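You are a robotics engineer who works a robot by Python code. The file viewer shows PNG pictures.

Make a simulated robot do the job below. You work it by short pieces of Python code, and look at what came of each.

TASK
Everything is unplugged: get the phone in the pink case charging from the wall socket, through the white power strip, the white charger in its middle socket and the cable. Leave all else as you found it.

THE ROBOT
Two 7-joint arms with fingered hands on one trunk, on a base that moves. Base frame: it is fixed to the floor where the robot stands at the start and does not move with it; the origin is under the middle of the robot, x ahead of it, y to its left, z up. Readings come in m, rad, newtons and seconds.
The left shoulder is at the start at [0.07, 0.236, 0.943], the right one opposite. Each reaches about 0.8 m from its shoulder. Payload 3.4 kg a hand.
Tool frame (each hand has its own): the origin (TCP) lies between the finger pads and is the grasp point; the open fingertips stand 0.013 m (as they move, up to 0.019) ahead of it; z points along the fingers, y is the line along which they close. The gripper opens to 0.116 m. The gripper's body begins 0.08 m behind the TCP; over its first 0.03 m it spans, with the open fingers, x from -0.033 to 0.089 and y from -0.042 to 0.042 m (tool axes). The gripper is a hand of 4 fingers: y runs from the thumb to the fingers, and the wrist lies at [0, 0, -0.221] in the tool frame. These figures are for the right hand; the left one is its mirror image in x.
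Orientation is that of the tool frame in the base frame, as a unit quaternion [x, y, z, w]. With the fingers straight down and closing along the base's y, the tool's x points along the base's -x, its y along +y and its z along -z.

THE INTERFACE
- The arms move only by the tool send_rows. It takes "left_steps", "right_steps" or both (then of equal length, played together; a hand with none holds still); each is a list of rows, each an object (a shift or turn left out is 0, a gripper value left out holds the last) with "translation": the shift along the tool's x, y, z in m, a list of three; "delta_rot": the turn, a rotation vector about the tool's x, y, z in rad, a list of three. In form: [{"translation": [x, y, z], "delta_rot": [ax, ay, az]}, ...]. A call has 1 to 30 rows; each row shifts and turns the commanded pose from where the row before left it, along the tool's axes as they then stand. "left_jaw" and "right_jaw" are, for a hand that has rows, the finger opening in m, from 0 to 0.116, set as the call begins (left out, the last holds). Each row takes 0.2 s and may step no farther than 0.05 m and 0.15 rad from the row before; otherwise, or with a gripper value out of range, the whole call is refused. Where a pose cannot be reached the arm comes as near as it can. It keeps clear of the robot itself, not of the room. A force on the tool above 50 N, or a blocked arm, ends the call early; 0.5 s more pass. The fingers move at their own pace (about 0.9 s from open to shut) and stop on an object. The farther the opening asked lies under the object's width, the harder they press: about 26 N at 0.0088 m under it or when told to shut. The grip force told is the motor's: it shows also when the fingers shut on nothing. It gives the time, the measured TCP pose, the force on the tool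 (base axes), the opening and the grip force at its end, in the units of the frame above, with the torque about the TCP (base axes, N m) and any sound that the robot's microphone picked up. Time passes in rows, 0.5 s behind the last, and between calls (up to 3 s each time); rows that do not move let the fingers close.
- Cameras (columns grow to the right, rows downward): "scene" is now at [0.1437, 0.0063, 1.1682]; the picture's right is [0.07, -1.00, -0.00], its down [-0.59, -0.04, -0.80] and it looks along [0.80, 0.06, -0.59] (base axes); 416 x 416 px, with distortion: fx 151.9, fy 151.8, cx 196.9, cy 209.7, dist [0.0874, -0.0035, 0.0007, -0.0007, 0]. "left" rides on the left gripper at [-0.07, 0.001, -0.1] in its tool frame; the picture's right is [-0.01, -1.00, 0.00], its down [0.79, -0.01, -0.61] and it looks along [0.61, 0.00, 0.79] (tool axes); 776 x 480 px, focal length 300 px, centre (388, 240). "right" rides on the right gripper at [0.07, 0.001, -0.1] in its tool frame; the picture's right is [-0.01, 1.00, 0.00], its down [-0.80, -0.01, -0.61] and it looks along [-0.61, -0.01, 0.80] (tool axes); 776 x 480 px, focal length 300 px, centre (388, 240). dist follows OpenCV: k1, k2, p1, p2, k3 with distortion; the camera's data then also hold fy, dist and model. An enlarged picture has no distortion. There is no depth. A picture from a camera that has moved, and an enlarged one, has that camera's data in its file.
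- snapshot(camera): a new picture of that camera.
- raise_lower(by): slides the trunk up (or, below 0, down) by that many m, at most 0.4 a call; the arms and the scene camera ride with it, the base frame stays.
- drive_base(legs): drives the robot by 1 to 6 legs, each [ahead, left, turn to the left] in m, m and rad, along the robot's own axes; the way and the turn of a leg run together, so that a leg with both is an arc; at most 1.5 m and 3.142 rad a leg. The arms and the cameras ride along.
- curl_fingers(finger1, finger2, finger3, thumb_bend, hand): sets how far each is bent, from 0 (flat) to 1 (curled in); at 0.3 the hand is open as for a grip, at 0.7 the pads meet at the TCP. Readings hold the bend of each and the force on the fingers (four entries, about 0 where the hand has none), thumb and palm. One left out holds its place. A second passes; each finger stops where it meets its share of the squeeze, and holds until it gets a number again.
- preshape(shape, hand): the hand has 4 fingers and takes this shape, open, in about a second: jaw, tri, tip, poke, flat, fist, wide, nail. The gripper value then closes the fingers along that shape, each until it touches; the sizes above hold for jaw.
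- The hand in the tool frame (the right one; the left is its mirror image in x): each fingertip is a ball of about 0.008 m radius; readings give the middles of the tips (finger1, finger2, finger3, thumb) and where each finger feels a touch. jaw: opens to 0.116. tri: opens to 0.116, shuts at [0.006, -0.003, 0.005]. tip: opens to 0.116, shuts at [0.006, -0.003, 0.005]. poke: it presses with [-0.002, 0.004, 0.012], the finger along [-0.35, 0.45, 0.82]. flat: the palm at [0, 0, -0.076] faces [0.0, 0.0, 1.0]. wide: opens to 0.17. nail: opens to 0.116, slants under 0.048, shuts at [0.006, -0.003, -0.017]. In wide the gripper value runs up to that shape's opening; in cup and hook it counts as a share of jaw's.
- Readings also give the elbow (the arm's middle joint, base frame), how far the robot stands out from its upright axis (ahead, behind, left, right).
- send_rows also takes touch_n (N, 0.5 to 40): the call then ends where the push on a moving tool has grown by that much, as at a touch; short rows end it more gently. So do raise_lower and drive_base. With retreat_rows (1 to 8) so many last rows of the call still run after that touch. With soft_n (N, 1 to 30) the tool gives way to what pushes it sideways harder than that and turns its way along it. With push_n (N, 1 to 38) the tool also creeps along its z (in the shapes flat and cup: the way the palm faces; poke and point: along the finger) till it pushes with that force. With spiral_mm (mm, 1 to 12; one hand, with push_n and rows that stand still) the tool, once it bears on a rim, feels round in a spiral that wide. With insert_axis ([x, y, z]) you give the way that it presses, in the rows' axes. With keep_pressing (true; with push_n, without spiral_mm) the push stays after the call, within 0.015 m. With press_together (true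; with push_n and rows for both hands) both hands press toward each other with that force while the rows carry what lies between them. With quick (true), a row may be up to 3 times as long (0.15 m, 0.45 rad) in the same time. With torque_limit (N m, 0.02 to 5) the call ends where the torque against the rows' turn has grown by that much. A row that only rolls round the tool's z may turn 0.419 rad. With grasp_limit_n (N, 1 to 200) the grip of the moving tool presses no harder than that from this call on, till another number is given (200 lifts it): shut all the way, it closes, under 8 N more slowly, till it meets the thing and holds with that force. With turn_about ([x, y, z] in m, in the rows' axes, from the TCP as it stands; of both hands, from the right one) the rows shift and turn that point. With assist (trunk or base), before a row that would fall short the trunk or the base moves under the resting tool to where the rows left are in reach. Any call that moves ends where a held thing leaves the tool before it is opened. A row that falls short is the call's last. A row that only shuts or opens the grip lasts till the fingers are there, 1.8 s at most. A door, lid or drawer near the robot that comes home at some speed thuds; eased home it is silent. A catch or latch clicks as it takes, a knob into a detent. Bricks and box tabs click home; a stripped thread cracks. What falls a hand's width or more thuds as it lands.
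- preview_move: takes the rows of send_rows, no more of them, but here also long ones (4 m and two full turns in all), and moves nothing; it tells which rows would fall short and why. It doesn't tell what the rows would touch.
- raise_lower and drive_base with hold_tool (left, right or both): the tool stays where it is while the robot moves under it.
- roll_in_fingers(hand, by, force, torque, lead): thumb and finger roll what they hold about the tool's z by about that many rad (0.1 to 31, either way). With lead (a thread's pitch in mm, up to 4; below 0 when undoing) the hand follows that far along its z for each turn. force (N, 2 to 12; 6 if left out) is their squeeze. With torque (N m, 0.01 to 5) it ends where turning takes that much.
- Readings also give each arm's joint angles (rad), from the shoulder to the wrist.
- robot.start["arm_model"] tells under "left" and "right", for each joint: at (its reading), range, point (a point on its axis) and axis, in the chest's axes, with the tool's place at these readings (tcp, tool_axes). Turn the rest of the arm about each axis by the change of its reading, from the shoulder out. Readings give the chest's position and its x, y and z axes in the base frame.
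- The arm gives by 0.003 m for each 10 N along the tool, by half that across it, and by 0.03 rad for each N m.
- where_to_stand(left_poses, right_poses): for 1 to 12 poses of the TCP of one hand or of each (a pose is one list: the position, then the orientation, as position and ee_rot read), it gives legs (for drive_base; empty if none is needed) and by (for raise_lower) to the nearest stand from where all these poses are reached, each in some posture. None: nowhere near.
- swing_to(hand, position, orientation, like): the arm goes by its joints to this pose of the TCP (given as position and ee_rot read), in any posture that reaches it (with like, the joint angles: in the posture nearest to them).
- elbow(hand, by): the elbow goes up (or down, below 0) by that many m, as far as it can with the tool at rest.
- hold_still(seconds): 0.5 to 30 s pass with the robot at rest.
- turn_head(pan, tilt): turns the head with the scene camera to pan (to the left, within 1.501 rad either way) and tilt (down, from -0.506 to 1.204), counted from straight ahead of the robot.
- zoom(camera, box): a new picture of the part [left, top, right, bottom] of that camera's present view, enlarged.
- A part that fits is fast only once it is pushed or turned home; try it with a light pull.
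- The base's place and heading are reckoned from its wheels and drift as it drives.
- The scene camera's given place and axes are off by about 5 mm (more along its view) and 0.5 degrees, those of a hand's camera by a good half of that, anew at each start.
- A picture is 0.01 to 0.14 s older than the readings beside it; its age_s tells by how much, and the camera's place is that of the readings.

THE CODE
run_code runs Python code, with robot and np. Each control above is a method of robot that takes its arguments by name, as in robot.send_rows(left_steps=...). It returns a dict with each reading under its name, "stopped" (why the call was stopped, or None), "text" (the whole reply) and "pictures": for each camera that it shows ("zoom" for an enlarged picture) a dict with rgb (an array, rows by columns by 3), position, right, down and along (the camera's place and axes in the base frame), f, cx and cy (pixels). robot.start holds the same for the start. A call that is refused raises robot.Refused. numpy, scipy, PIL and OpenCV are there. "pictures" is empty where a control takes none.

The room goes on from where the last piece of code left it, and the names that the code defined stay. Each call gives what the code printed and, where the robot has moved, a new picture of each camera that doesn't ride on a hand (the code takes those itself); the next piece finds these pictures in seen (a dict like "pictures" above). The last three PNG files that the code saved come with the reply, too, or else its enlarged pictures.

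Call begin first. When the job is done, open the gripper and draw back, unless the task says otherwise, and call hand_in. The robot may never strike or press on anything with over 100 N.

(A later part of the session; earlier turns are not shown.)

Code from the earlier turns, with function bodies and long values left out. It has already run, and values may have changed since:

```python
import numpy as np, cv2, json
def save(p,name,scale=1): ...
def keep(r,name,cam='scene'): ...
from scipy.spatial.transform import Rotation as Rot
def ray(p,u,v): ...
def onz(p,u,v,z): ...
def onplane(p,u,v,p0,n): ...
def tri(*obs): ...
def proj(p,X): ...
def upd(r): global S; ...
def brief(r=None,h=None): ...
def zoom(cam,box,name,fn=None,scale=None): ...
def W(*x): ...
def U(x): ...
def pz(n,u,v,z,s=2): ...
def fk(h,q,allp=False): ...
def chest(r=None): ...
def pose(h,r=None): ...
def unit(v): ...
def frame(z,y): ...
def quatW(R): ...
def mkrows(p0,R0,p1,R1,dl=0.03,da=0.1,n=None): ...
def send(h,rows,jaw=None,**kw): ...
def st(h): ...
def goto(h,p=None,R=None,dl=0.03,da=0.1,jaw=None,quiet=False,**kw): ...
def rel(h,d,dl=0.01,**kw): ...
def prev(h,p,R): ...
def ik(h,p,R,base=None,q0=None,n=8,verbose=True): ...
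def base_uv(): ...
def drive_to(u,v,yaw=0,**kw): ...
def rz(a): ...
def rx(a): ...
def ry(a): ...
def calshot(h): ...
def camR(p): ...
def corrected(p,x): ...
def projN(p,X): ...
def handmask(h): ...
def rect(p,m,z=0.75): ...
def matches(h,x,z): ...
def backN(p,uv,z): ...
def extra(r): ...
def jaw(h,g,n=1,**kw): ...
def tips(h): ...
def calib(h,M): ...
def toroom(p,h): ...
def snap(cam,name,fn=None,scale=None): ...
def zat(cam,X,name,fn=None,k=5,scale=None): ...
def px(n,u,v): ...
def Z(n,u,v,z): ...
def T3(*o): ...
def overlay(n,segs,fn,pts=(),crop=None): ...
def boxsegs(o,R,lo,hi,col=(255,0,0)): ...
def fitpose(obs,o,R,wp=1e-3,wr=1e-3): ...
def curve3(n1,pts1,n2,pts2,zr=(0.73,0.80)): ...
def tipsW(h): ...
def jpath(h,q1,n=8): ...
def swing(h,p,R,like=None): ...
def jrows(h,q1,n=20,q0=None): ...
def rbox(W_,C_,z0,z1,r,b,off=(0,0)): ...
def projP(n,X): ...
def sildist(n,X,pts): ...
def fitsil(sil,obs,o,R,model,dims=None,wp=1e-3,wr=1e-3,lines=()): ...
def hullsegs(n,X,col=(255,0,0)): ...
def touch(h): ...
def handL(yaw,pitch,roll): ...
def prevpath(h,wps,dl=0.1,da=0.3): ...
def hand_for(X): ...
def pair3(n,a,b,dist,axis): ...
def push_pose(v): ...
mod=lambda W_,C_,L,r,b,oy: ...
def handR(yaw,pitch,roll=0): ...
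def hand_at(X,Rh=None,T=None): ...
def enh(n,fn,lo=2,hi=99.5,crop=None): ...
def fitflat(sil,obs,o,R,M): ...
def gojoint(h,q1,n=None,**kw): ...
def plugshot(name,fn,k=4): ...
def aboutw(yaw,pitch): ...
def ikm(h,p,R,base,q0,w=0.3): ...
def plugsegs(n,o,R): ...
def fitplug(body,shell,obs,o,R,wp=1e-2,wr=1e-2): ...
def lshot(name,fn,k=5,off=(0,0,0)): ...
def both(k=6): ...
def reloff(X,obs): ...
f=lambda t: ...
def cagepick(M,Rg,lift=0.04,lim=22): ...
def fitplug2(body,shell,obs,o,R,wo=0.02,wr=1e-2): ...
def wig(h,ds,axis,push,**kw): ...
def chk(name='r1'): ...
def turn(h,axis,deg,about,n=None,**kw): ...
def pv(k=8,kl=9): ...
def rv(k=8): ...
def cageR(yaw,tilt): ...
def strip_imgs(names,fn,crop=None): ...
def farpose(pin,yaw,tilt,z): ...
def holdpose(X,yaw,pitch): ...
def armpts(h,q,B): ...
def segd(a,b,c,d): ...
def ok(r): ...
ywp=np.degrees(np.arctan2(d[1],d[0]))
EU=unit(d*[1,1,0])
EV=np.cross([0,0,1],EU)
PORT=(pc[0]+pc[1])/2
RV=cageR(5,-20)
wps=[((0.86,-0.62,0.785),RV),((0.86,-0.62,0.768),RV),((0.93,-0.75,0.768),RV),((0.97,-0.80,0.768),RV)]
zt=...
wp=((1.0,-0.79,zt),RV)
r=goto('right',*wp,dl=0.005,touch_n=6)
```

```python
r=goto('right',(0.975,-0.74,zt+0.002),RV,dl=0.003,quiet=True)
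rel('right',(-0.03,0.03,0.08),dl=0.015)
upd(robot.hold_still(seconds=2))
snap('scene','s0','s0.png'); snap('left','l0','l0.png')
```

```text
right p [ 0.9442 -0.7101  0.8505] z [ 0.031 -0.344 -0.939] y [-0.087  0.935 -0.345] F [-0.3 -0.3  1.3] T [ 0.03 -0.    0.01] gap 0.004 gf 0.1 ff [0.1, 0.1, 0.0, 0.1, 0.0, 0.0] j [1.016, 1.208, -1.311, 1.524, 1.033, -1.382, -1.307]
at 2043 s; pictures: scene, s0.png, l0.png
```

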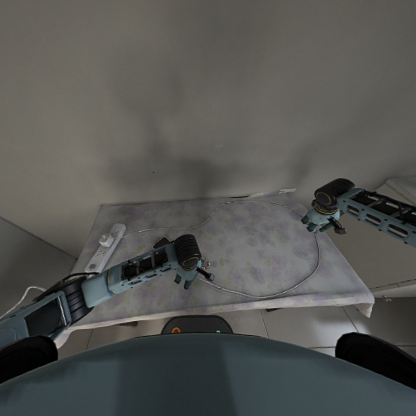

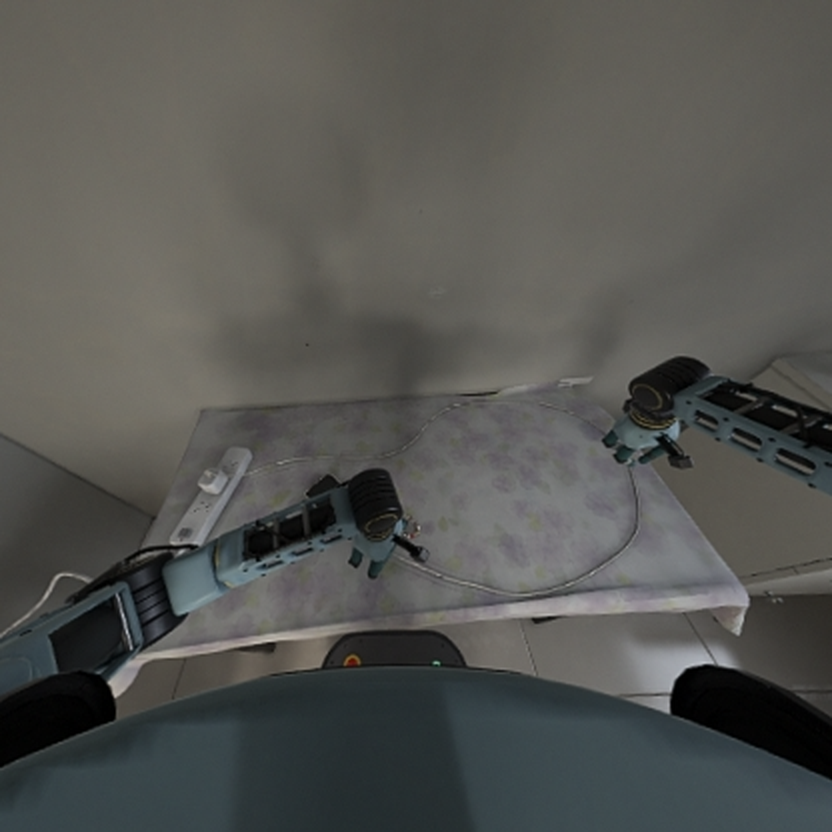

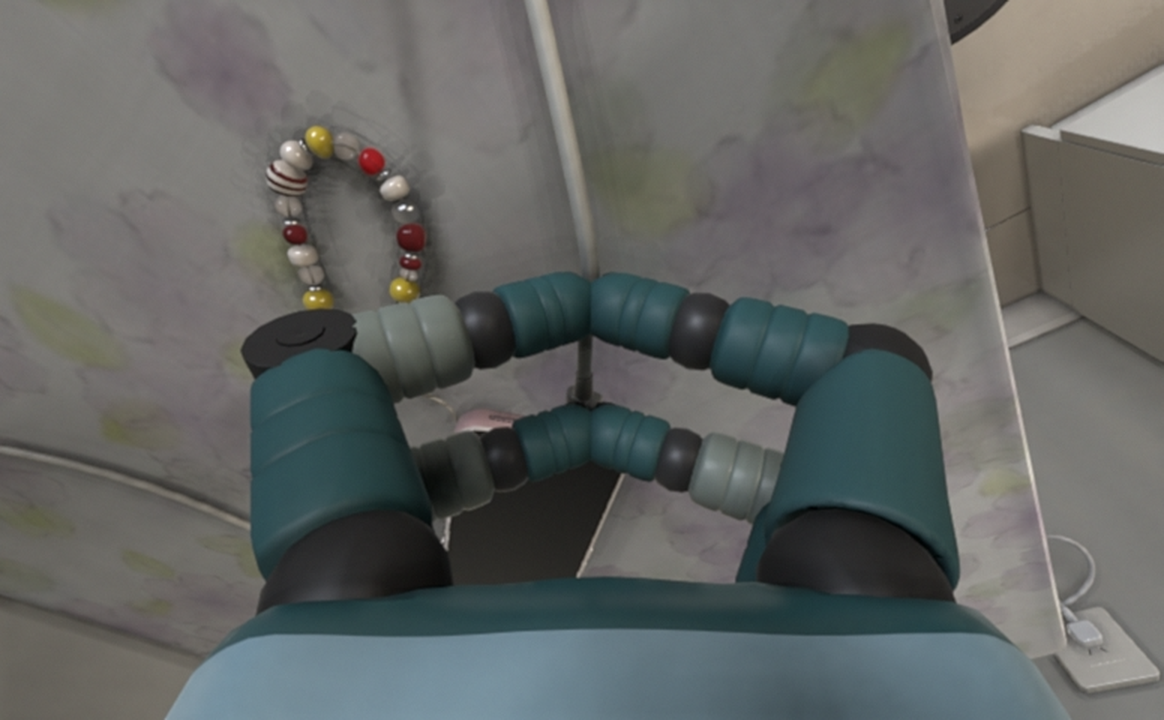

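```python
p,R=pose('left')
goto('left',(p[0]-0.004,p[1]+0.003,0.757),handL(58,90,180),dl=0.004,touch_n=3,quiet=True)
r=rel('left',(0,0,-0.006),dl=0.002,touch_n=3)
jaw('left',0.018,6,grasp_limit_n=10)
upd(robot.hold_still(seconds=1))
p,R=pose('left'); zat('left',p+R@[0.01,0,-0.008],'lb','lb.png',k=2); snap('scene','s0','s0.png')
```

```text
left p [ 0.7885 -0.1794  0.7517] z [-0.001  0.002 -1.   ] y [ 0.847 -0.531 -0.002] F [ 0.1  0.  -0.1] T [ 0.02 -0.03 -0.02] gap 0.0001 gf 23.3 ff [0.0, 0.0, 0.0, 0.1, 0.0, 0.0] j [0.4, 0.375, -1.201, 1.902, 0.506, -1.688, 0.723]
at 2049 s; pictures: scene, lb.png, s0.png
```

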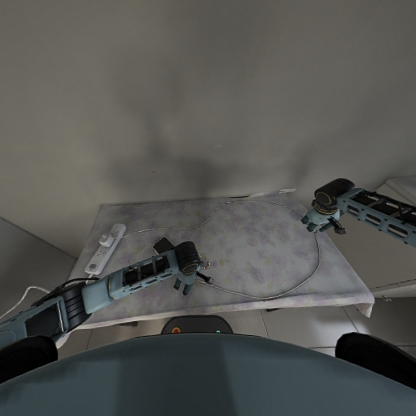

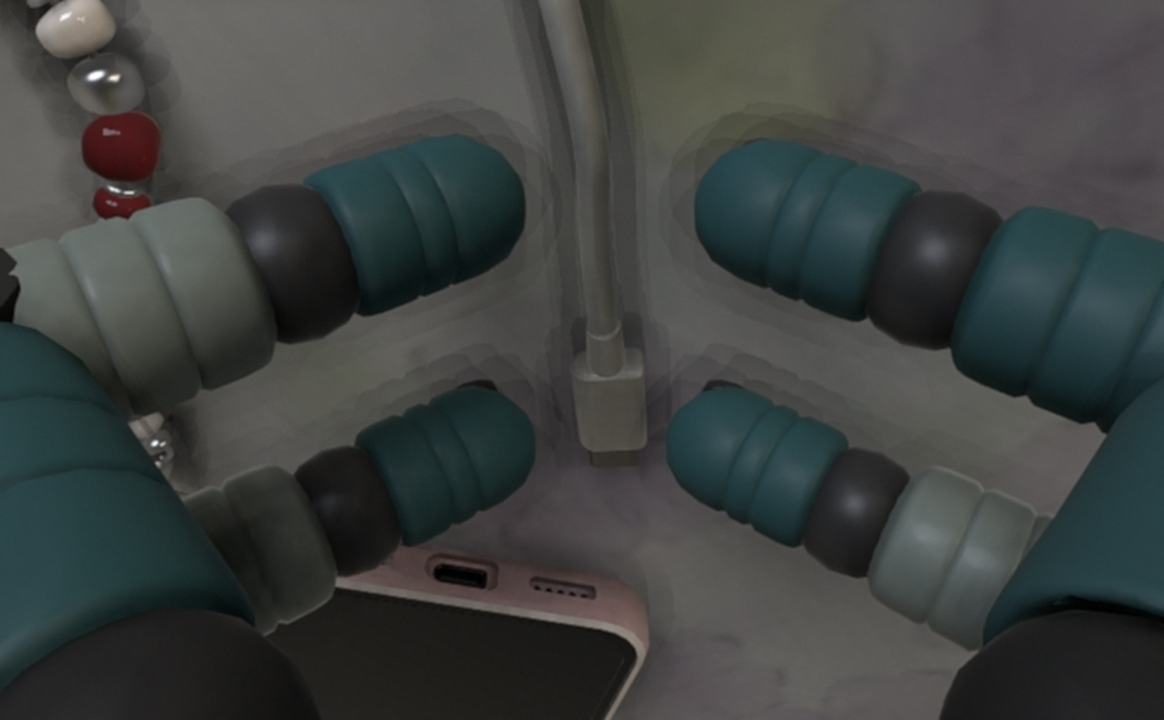

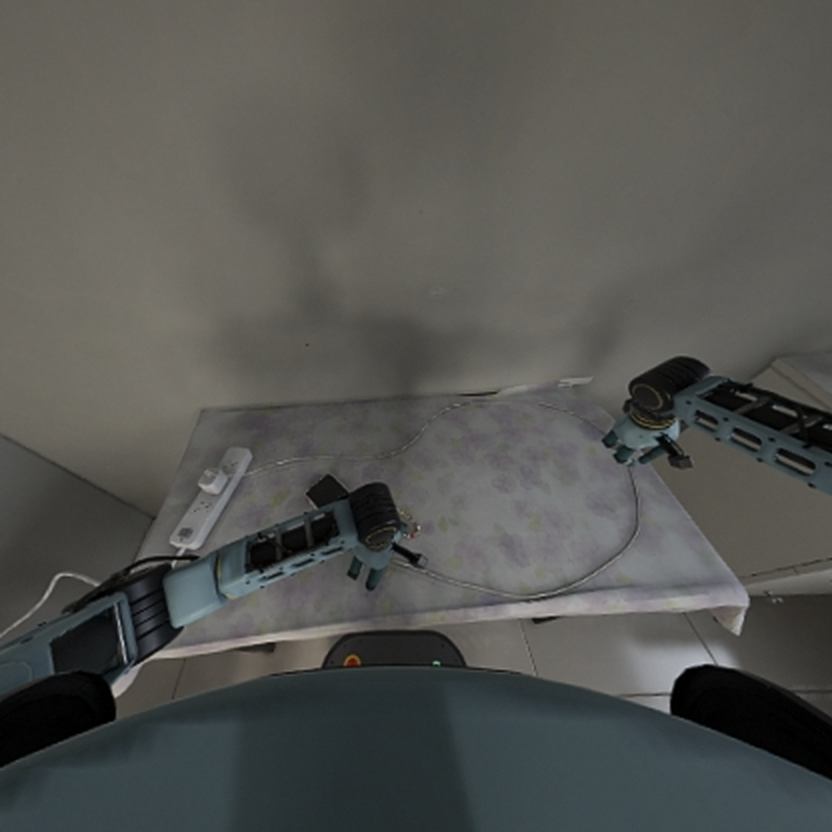

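```python
rel('left',(0,0,0.05),dl=0.008)
upd(robot.preshape(shape='jaw',hand='left'))
RSV=handL(-47,65,180); TSV=PORT+EV*0.125-EU*0.005; TSV[2]=0.795
wps=[((0.77,-0.05,0.87),handL(0,80,180)),(TSV,RSV)]; prevpath('left',wps)
goto('left',*wps[0],jaw=0.11,grasp_limit_n=200,quiet=True); goto('left',*wps[1],dl=0.015)
upd(robot.preshape(shape='nail',hand='right'))
wps=[((0.85,-0.35,0.88),handR(45,90,180)),((0.785,-0.187,0.80),handR(60,90,180))]; prevpath('right',wps)
r=goto('right',*wps[0],jaw=0.02,quiet=True)
zat('left',PORT-EU*0.03,'la','la.png',k=4); enh('la','la.png',0.5,99.5)
r=goto('right',*wps[1],dl=0.015)
zat('right',[0.80,-0.16,0.754],'ra','ra.png',k=2.5)
```

```text
left p [ 0.7868 -0.1797  0.8001] z [ 0.  0. -1.] y [ 0.847 -0.531  0.   ] F [ 0.7 -0.4  0.7] T [-0.06 -0.   -0.02] gap 0.018 gf 0.1 ff [0.0, 0.0, 0.0, 0.0, 0.0, 0.1] j [0.431, 0.37, -1.152, 2.032, 0.56, -1.834, 0.756]
7 left hand would fall short: row 4, 5, 6, 7 (row 4: joint 4 at its end (1 is at the shoulder); short by 0.02 m and 0.122 rad; another posture of the arm reaches the last pose; with assist the robot looks for a place from which the rows are in reach)
  >> left hand out of reach, approached as far as the arm can: row 10 (row 10: joint 4 at its end (1 is at the shoulder); short by 0.008 m and 0.052 rad)
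  >> left hand out of reach, approached as far as the arm can: row 1 (row 1: joint 4 at its end (1 is at the shoulder); short by 0.004 m and 0.052 rad)
left p [ 0.7735 -0.0686  0.8582] z [ 0.167  0.002 -0.986] y [ 0.092 -0.996  0.014] F [ 0.5 -0.   0.1] T [ 0.01  0.01 -0.01] gap 0.1096 gf 0.0 ff [0.0, 0.1, 0.0, 0.1, 0.1, 0.1] j [0.574, 0.909, -1.25, 2.513, 0.654, -1.705, -0.014]
   err [ 0.0213 -0.0197  0.0632] [0.086 0.265 0.905]
6 every row is in reach
right p [ 0.7851 -0.1861  0.7996] z [ 0.001 -0.004 -1.   ] y [-0.866  0.5   -0.003] F [0.1 0.1 0.6] T [ 0.04 -0.01 -0.03] gap 0.0191 gf 0.0 ff [0.0, 0.0, 0.0, 0.0, 0.0, 0.0] j [0.911, 0.274, -1.59, 1.89, 0.904, -1.588, -1.044]
   err [ 0.0001  0.0009 -0.0004] [-0.004 -0.001  0.001]
at 2063 s; pictures: scene, la.png, ra.png
```

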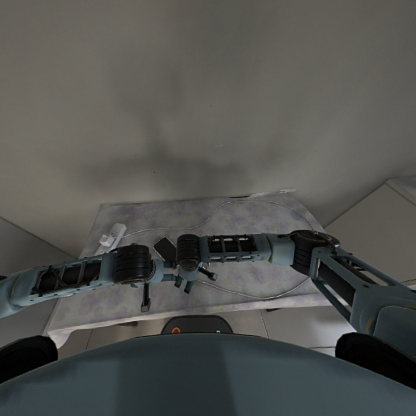

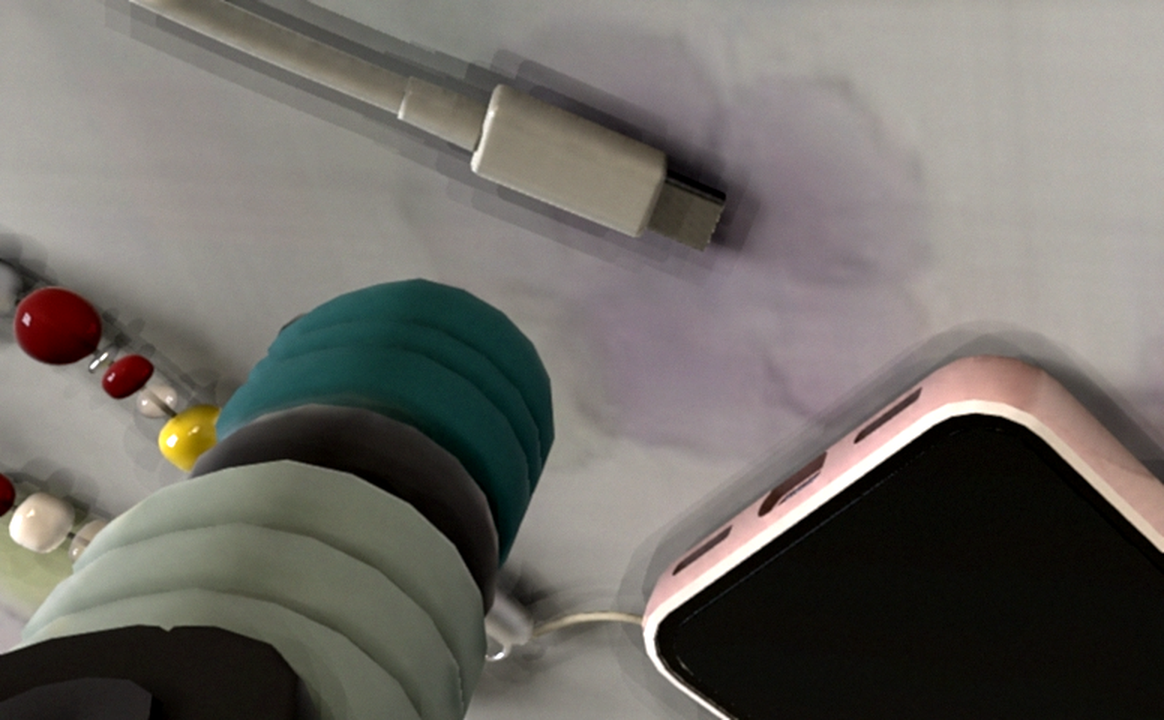

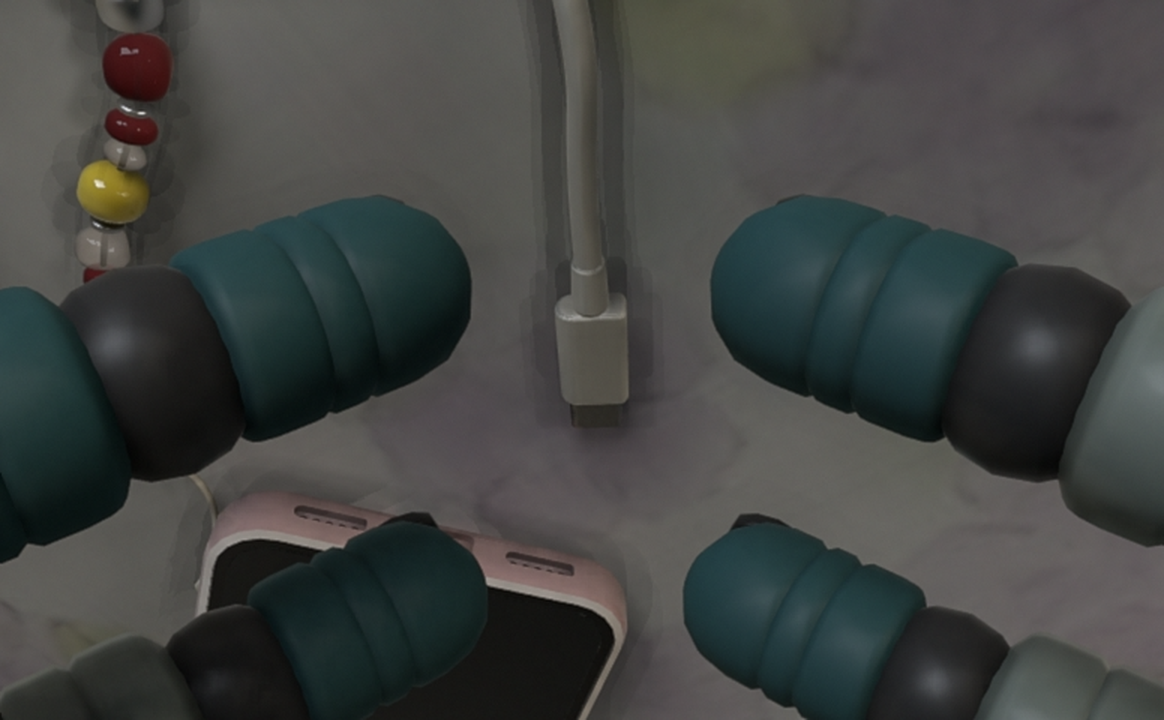

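```python
tipT=T3(('la',715,226),('ra',595,425)); slv=T3(('la',404,103),('ra',589,270)); bf=T3(('la',652,205),('ra',595,403)); br=T3(('la',484,132),('ra',591,318))
print(tipT,slv,bf,br,sep='\n')
d=bf[0]-br[0]; print('pitch',np.degrees(np.arcsin(d[2]/np.linalg.norm(d))),np.linalg.norm(d))
r=upd(robot.raise_lower(by=0.07)); st('left'); st('right')
wps=[(TSV+[0,0,0.07],RSV),(TSV,RSV)]; prevpath('left',wps)
```

```text
(array([ 0.8073, -0.1437,  0.7478]), [0.0005, 0.0005])
(array([ 0.7917, -0.1734,  0.7545]), [0.0006, 0.0006])
(array([ 0.8038, -0.1497,  0.7506]), [0.0003, 0.0003])
(array([ 0.7953, -0.1658,  0.7535]), [0.0001, 0.0001])
pitch -8.99059580284423 0.018450878544238606
left p [ 0.7735 -0.0661  0.9269] z [ 0.163  0.003 -0.987] y [ 0.094 -0.995  0.012] F [ 0.  -0.1 -0.4] T [-0.02  0.01 -0.02] gap 0.1096 gf 0.0 ff [0.0, 0.0, 0.0, 0.0, 0.1, 0.0] j [0.579, 0.911, -1.255, 2.513, 0.656, -1.703, -0.01]
right p [ 0.7855 -0.1867  0.8708] z [ 0.002 -0.003 -1.   ] y [-0.866  0.5   -0.004] F [-0.6 -0.  -0.6] T [0.05 0.02 0.03] gap 0.0192 gf 0.0 ff [0.0, 0.1, 0.1, 0.0, 0.0, 0.1] j [0.92, 0.276, -1.602, 1.887, 0.908, -1.574, -1.04]
5 left hand would fall short: row 1, 2, 3, 4 (row 1: joint 4 at its end (1 is at the shoulder); short by 0.012 m and 0.175 rad; another posture of the arm reaches the last pose; with assist the robot looks for a place from which the rows are in reach)
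at 2065 s; pictures: scene
```

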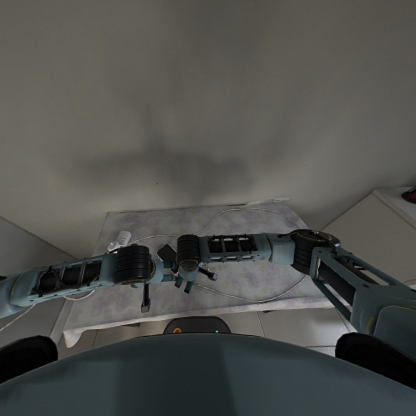

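```python
p,R=pose('left')
wps=[((0.785,-0.035,0.83),R),(TSV+[0.005,0.0,0.005],RSV)]; prevpath('left',wps)
r=goto('left',*wps[0],dl=0.015,quiet=True)
if ok(r): r=goto('left',*wps[1],dl=0.01,da=0.06)
r=goto('right',(0.785,-0.187,0.785),handR(61,90,180),dl=0.015,jaw=0.017)
zat('left',PORT-EU*0.025,'la','la.png',k=5); enh('la','la.png',0.5,99.5)
zat('right',[0.80,-0.16,0.754],'ra','ra.png',k=3)
```

```text
6 every row is in reach
left p [ 0.7559 -0.0493  0.7975] z [ 0.29  -0.314 -0.904] y [-0.731 -0.682  0.002] F [-0.1  0.2  0.3] T [0.01 0.01 0.  ] gap 0.1096 gf 0.0 ff [0.1, 0.0, 0.0, 0.1, 0.0, 0.0] j [0.422, 1.173, -1.583, 2.257, 0.113, -0.78, -0.775]
   err [-0.0013 -0.0004 -0.0025] [-0.005 -0.002  0.   ]
right p [ 0.7848 -0.1855  0.7872] z [ 0.006 -0.001 -1.   ] y [-0.874  0.486 -0.005] F [-0.3  0.7 -0.4] T [0.   0.   0.01] gap 0.0168 gf 0.0 ff [0.0, 0.1, 0.0, 0.0, 0.0, 0.0] j [0.819, 0.241, -1.7, 1.672, 0.791, -1.381, -1.119]
   err [-0.0002  0.0015  0.0022] [-0.001 -0.006 -0.001]
at 2072 s; pictures: scene, la.png, ra.png
```

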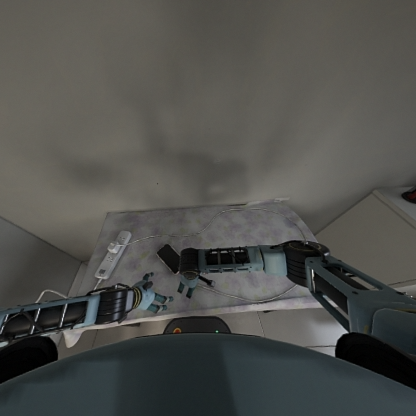

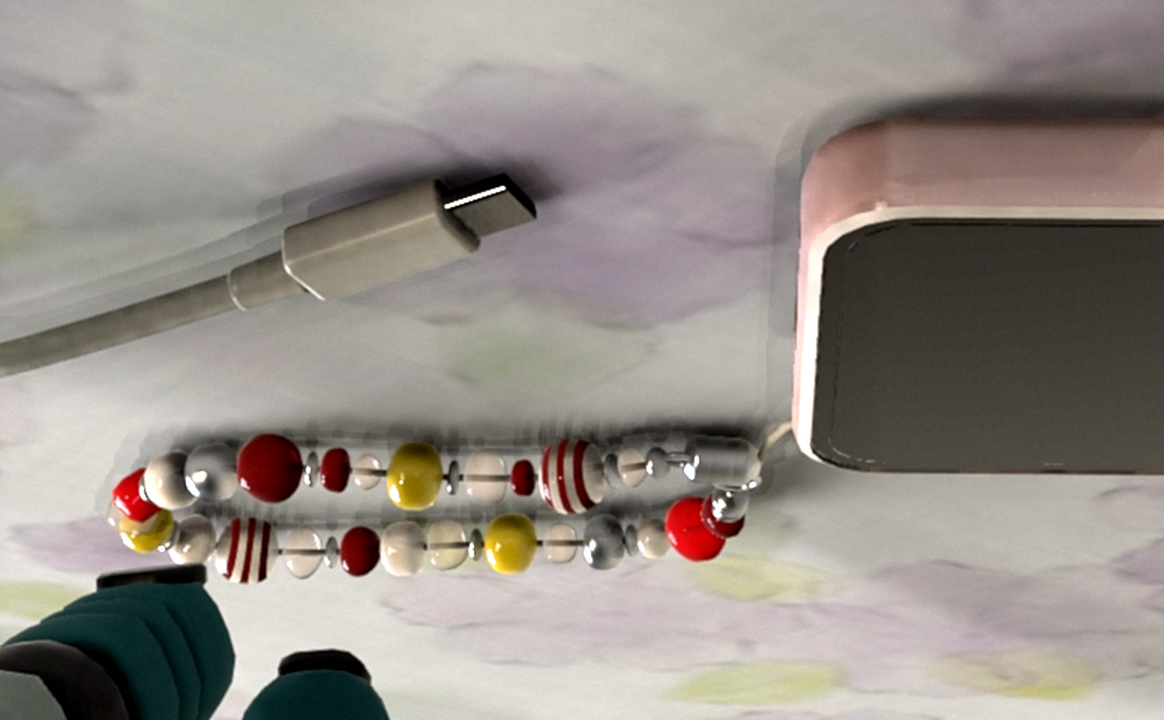

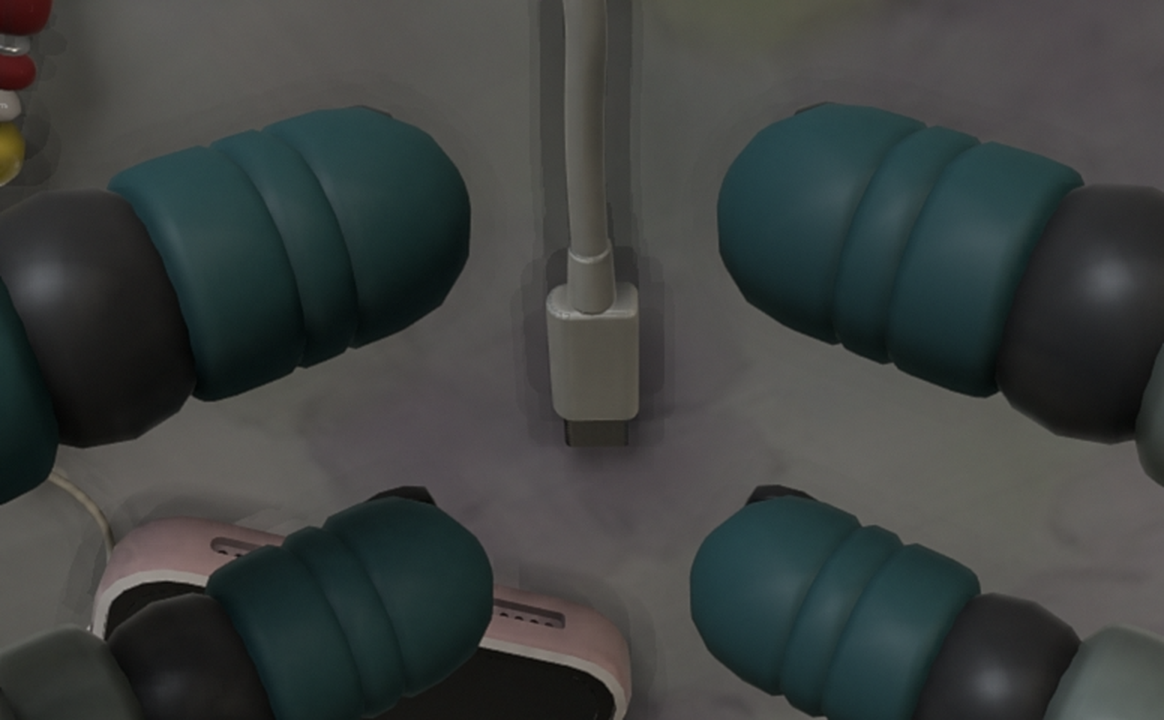

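```python
bf=Z('ra',596,419,0.7572); br=Z('ra',592,320,0.7600); d=unit((bf-br)*[1,1,0]); yw=np.degrees(np.arctan2(d[1],d[0])); print(bf,br,yw,np.linalg.norm(bf-br))
p,R=pose('right'); fm=Z('ra',592,590,p[2]+0.017); print('finger mid in tool',(R.T@(fm-p)).round(4))
FARR=np.array([-0.019,(R.T@(fm-p))[1],-0.010])
pin=bf-d*0.012; Rg=handR(yw,90,180); T=pin-Rg@FARR; T[2]=0.754
goto('right',T,Rg,dl=0.006,quiet=True,touch_n=4)
r=rel('right',(0,0,-0.014),dl=0.002,touch_n=3)
p,R=pose('right'); zat('right',p+R@FARR,'ra','ra.png',k=3.5); zat('left',p+R@FARR,'la','la.png',k=6); enh('la','la.png',0.5,99.5)
```

```text
[ 0.8016 -0.1536  0.7572] [ 0.794  -0.1685  0.76  ] 62.91301118701906 0.016973743798344505
finger mid in tool [-0.0147 -0.0001 -0.017 ]
STOPPED: stopped in row 7 (right hand): the force on the tool changed by as much as was asked; the commanded pose now lies on the row's line, as far along as the tool got
  >> stopped in row 7 (right hand): the force on the tool changed by as much as was asked; the commanded pose now lies on the row's line, as far along as the tool got
right p [ 0.7863 -0.1823  0.7413] z [-0.001  0.002 -1.   ] y [-0.891  0.455  0.002] F [-0.1 -0.6 -0.6] T [-0.    0.01  0.04] gap 0.0165 gf 0.1 ff [0.0, 0.0, 0.0, 0.1, 0.0, 0.0] j [0.768, 0.185, -1.735, 1.501, 0.766, -1.269, -1.203]
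at 2076 s; pictures: scene, ra.png, la.png
```

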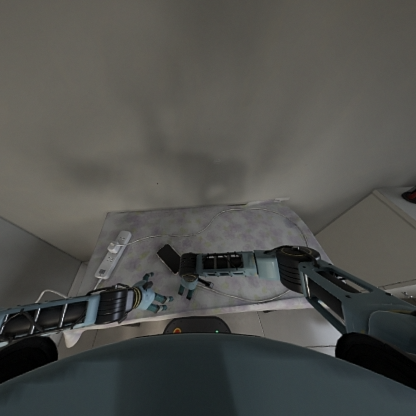

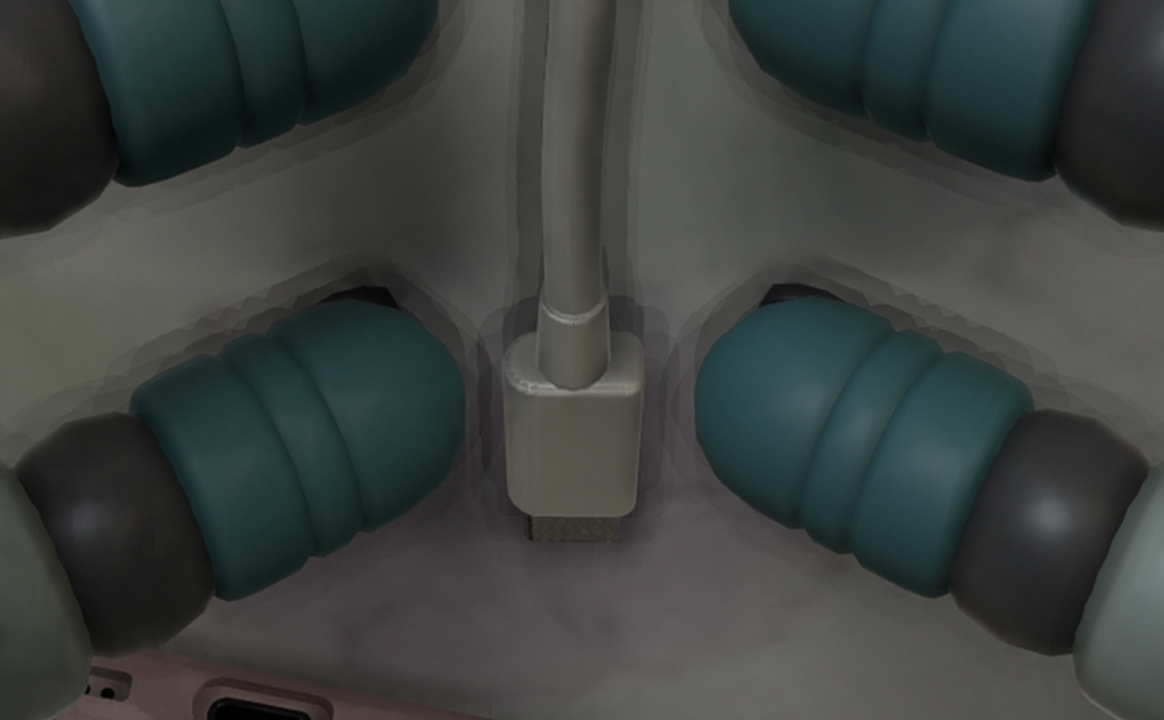

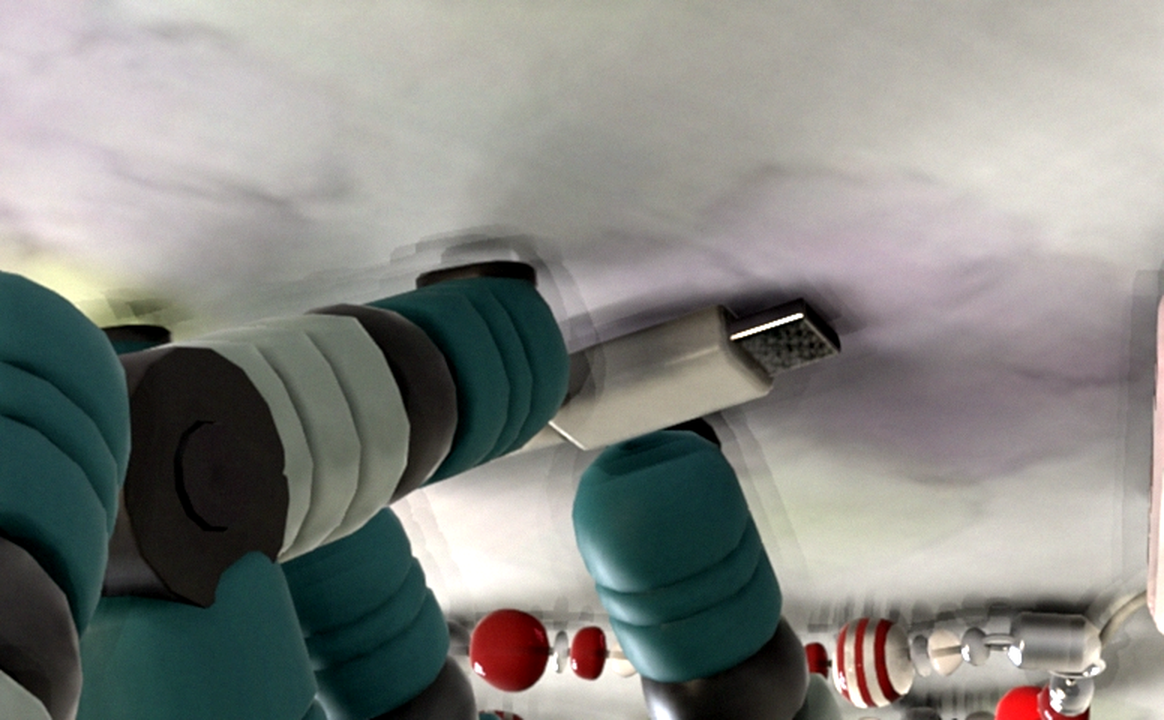

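```python
r=send('right',[{'translation':[-0.0015,0,-0.0004]}]*2+[{}])
r=send('right',[{}]*3,push_n=2)
r=send('right',[{}]*10,0.0,grasp_limit_n=5,push_n=2); st('right'); touch('right')
zt0=pose('right')[0][2]
rel('right',(0,0,0.005),dl=0.002); touch('right')
for lim in (10,16):
    jaw('right',0.0,4,grasp_limit_n=lim); st('right'); touch('right')
p,R=pose('right'); zat('right',p+R@FARR,'ra','ra.png',k=4); enh('ra','ra.png',0.5,99.5); zat('left',p+R@FARR,'la','la.png',k=6); enh('la','la.png',0.5,99.5)
```

```text
right p [ 0.7874 -0.18    0.7425] z [ 0.     0.003 -1.   ] y [-0.891  0.455  0.001] F [0.4 0.2 1.2] T [ 0.01 -0.02 -0.01] gap 0.0 gf 4.9 ff [0.0, 5.1, 4.5, 0.0, 0.1, 0.0] j [0.768, 0.176, -1.731, 1.489, 0.768, -1.269, -1.206]
['right_touch: [-, [-0.0191, 0.004, -0.0115], [-0.0203, -0.0051, -0.0107], -]']
right p [ 0.7876 -0.1789  0.7463] z [ 0.     0.003 -1.   ] y [-0.891  0.455  0.001] F [ 0.4 -0.  -0.1] T [0.01 0.01 0.01] gap 0.0 gf 5.2 ff [0.0, 3.8, 3.9, 0.0, 0.0, 0.1] j [0.771, 0.176, -1.728, 1.499, 0.771, -1.279, -1.203]
['right_touch: [-, [-0.0158, 0.0052, -0.0088], [-0.0194, -0.0047, -0.0096], -]']
right p [ 0.7876 -0.1789  0.7462] z [-0.001  0.002 -1.   ] y [-0.891  0.455  0.002] F [-0.9 -0.2 -0.7] T [ 0.01 -0.03 -0.01] gap 0.0 gf 9.8 ff [0.0, 8.0, 8.5, 0.1, 0.0, 0.0] j [0.771, 0.176, -1.728, 1.499, 0.771, -1.279, -1.203]
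['right_touch: [-, [-0.0167, 0.005, -0.0096], [-0.0181, -0.0054, -0.0098], -]']
right p [ 0.7875 -0.1789  0.7462] z [-0.001  0.002 -1.   ] y [-0.891  0.455  0.002] F [0.3 0.6 0.1] T [ 0.01 -0.01  0.  ] gap 0.0 gf 15.8 ff [0.0, 12.4, 13.1, 0.1, 0.1, 0.1] j [0.771, 0.176, -1.728, 1.499, 0.771, -1.279, -1.203]
['right_touch: [-, [-0.0169, 0.0051, -0.0088], [-0.0178, -0.0051, -0.0097], -]']
at 2084 s; pictures: scene, ra.png, la.png
```

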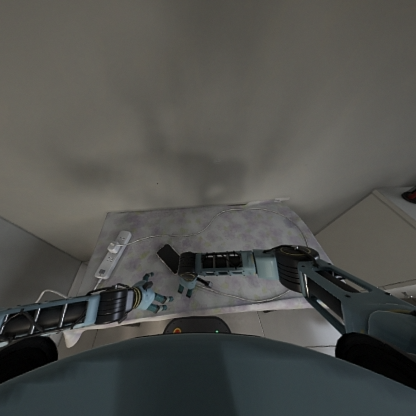

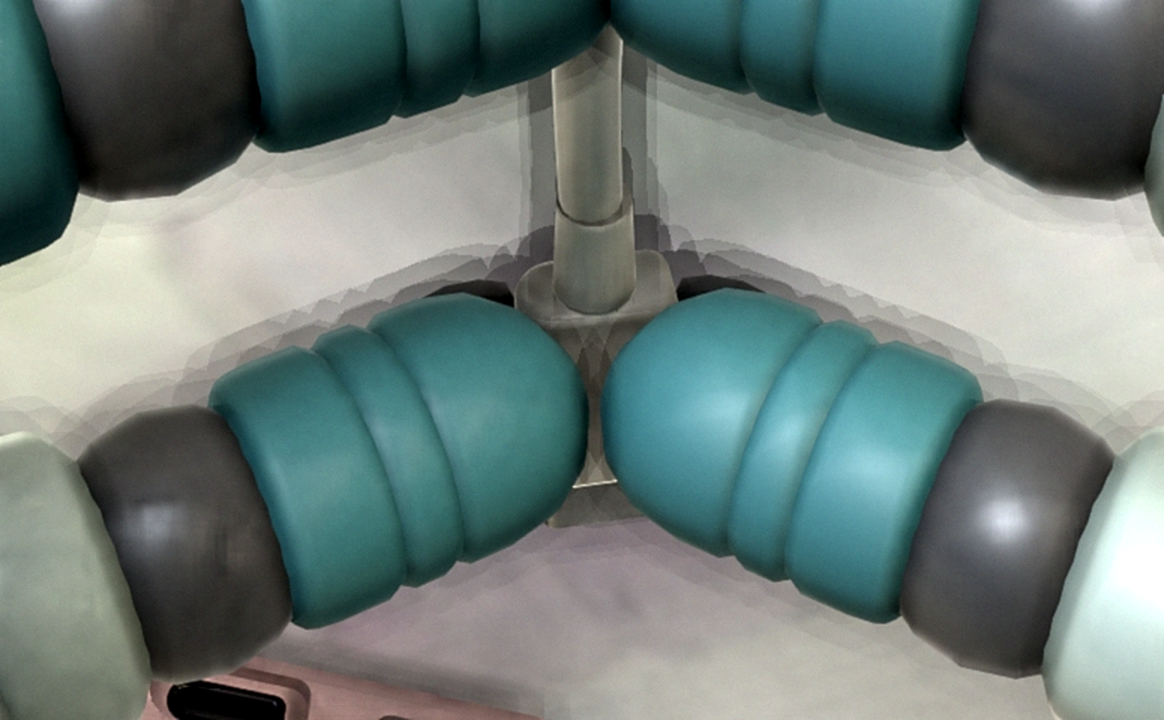

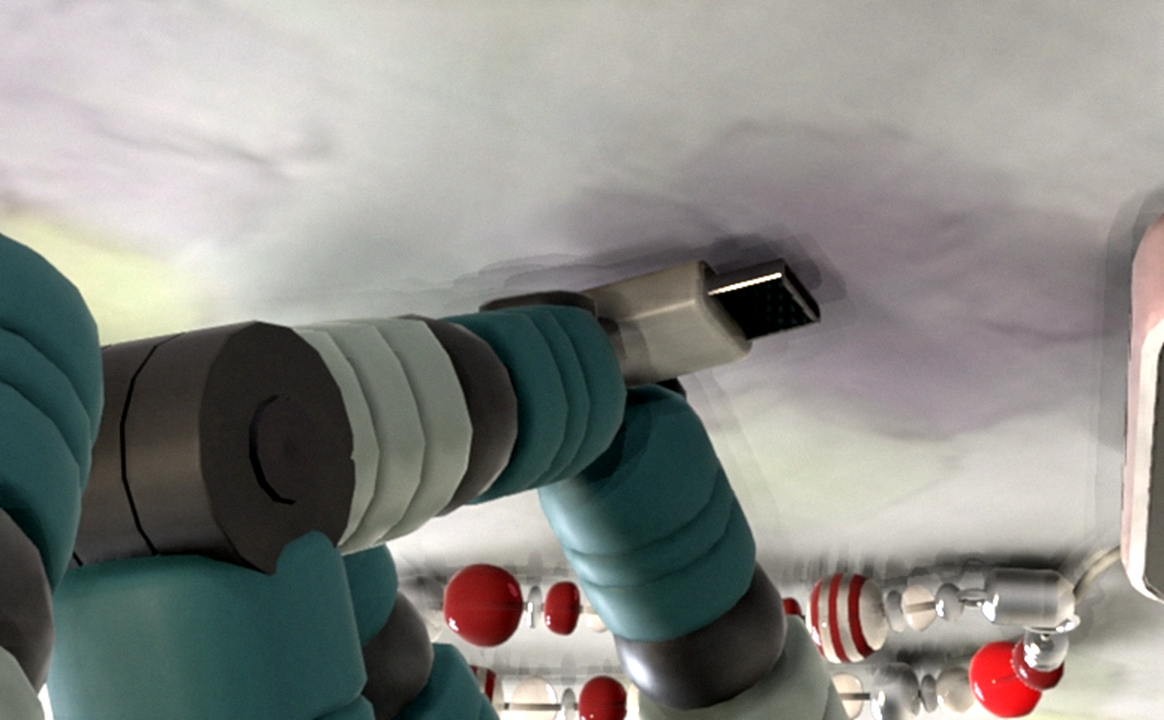

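```python
Rg=handR(ywp,90,180); T=PORT-EU*0.0445; T[2]=0.7485
p,R=pose('right')
goto('right',p+[0,0,0.003],R,dl=0.003,quiet=True)
goto('right',T-EU*0.008,Rg,dl=0.003,da=0.03,quiet=True,touch_n=3); goto('right',T,Rg,dl=0.002,touch_n=3); touch('right')
pv(k=8,kl=9)
```

```text
right p [ 0.8097 -0.1667  0.7477] z [ 0.002  0.005 -1.   ] y [-0.685  0.728  0.003] F [ 0.  -0.2 -0.2] T [0.03 0.03 0.07] gap 0.0 gf 15.9 ff [0.0, 12.2, 13.4, 0.0, 0.1, 0.0] j [0.73, 0.127, -1.632, 1.403, 0.749, -1.304, -0.949]
   err [ 0.0013  0.0006 -0.0008] [ 0.005 -0.002  0.006]
['right_touch: [-, [-0.0178, 0.0046, -0.0089], [-0.017, -0.0052, -0.0096], -]']
at 2089 s; pictures: scene, la.png, ra.png
```

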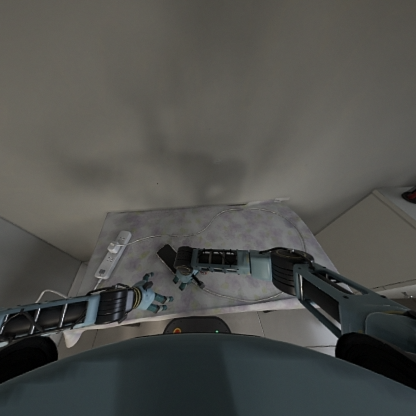

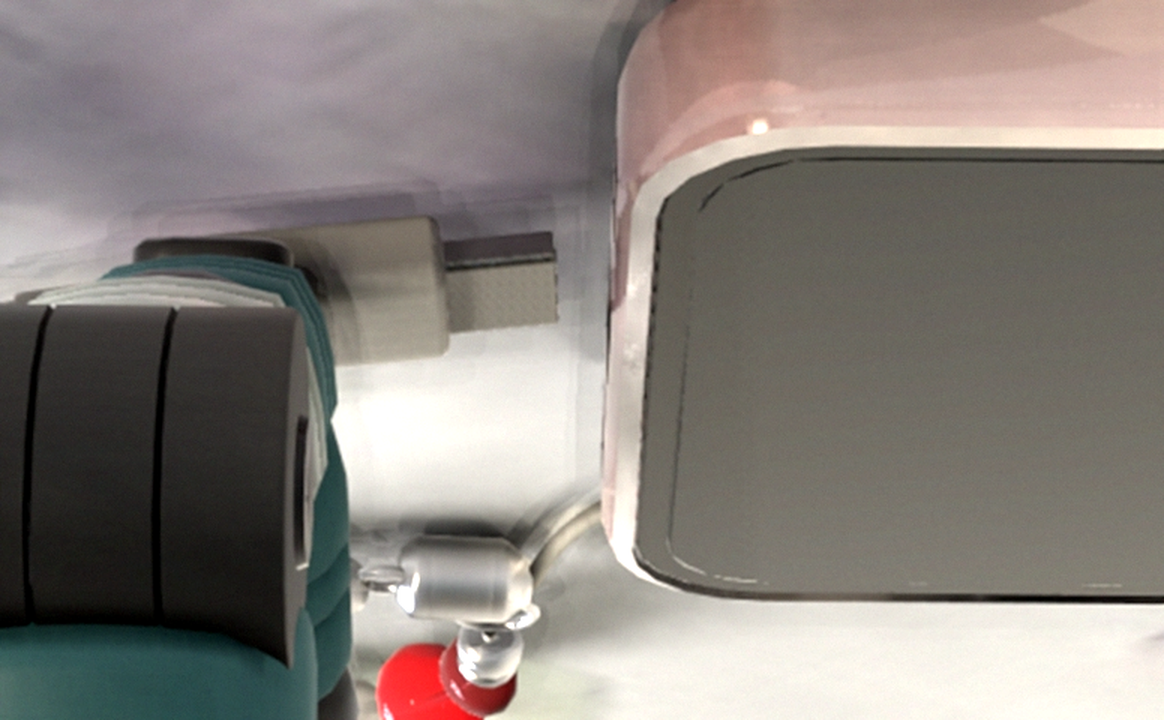

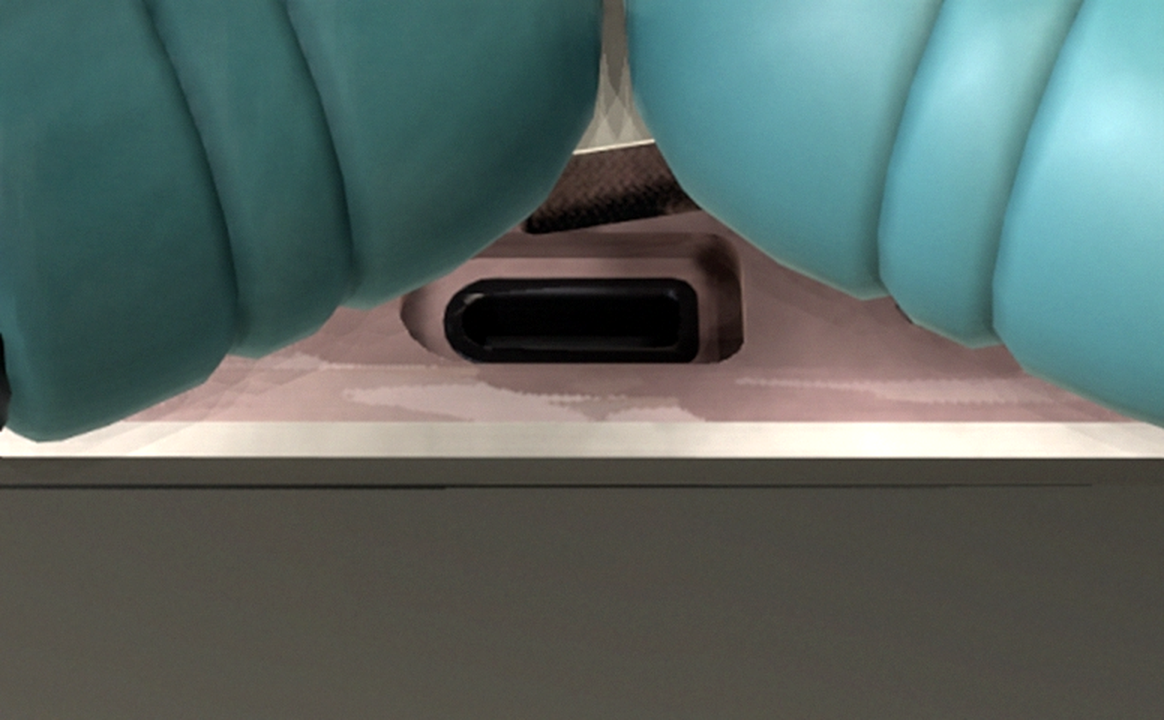

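```python
def portL(near,far,edge,name='la'):
    "rim points in the left picture -> model point of the case's face at port height"
    a=Z(name,*near,0.762); b=Z(name,*far,0.762); e=Z(name,*edge,0.762)
    lat=((a+b)/2)@EV; X=e+(lat-e@EV)*EV; return X,(a-b)@EV
Xr,w=portL((1000,128),(1000,601),(609,340)); print(Xr,w,(Xr-PORT)@EU,(Xr-PORT)@EV)
def tipoff(tl,tr,pr,Xr,zp=0.0069):
    Xt=Xr+EU*0.0018; Xt[2]=0.751+zp+0.0013   # top edge of the port's mouth
    pl=projP('la',Xt); print('port in la',pl.round(0))
    d=reloff(Xt,[('la',tl[0]-pl[0],tl[1]-pl[1]),('ra',tr[0]-pr[0],tr[1]-pr[1])])
    print('tip - mouth (EU,EV,EZ) mm',round(d@EU*1000,2),round(d@EV*1000,2),round(d[2]*1000,2))
tipoff((556,289),(622,221),(572,348),Xr)
```

```text
[ 0.8385 -0.1369  0.762 ] 0.07196744785278163 -0.0017608933497452568 0.0017297329051553872
port in la [635. 351.]
d mm [-4.64 -1.65 -2.61] res [ 6.4  9.5  2.2 -6.3]
tip - mouth (EU,EV,EZ) mm -4.52 1.95 -2.61
at 2089 s; pictures: none, as the robot has not moved
```

```python
TIPP=np.array([-0.0365,0,-0.009])
p,R=pose('right'); Xt=p+R@TIPP
R1=Rot.from_rotvec(EU*np.radians(8)).as_matrix()@Rot.from_rotvec(EV*np.radians(-5)).as_matrix()@rz(-2.5)@R
X1=Xt+[0,0,0.0025]-EV*0.0018-EU*0.001
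print('near nail z',(X1-R1@TIPP+R1@[0.019,0,-0.008])[2])
goto('right',X1-R1@TIPP,R1,dl=0.002,da=0.02,touch_n=3); touch('right')
p,R=pose('left'); goto('left',p-EU*0.025+[0,0,-0.015],R,dl=0.005)
pv()
```

```text
near nail z 0.7536276540391893
right p [ 0.8086 -0.1664  0.7472] z [-0.032  0.165 -0.986] y [-0.64   0.754  0.148] F [ 0.5 -0.7 -0.5] T [0.02 0.   0.  ] gap 0.0 gf 16.1 ff [0.1, 12.2, 13.6, 0.0, 0.0, 0.0] j [0.689, 0.239, -1.571, 1.475, 0.798, -1.159, -0.984]
   err [-0.     -0.0008 -0.0002] [-0.001  0.005 -0.008]
['right_touch: [-, [-0.0169, 0.005, -0.0089], [-0.0179, -0.0058, -0.0101], -]']
left p [ 0.7363 -0.0652  0.7823] z [ 0.291 -0.312 -0.905] y [-0.731 -0.682  0.   ] F [0.7 0.  0.5] T [-0.01 -0.01  0.  ] gap 0.1096 gf 0.1 ff [0.0, 0.0, 0.0, 0.1, 0.0, 0.0] j [0.36, 1.1, -1.593, 2.22, 0.01, -0.819, -0.719]
   err [-0.0019  0.0013 -0.0008] [ 0.002 -0.001  0.   ]
at 2094 s; pictures: scene, la.png, ra.png
```

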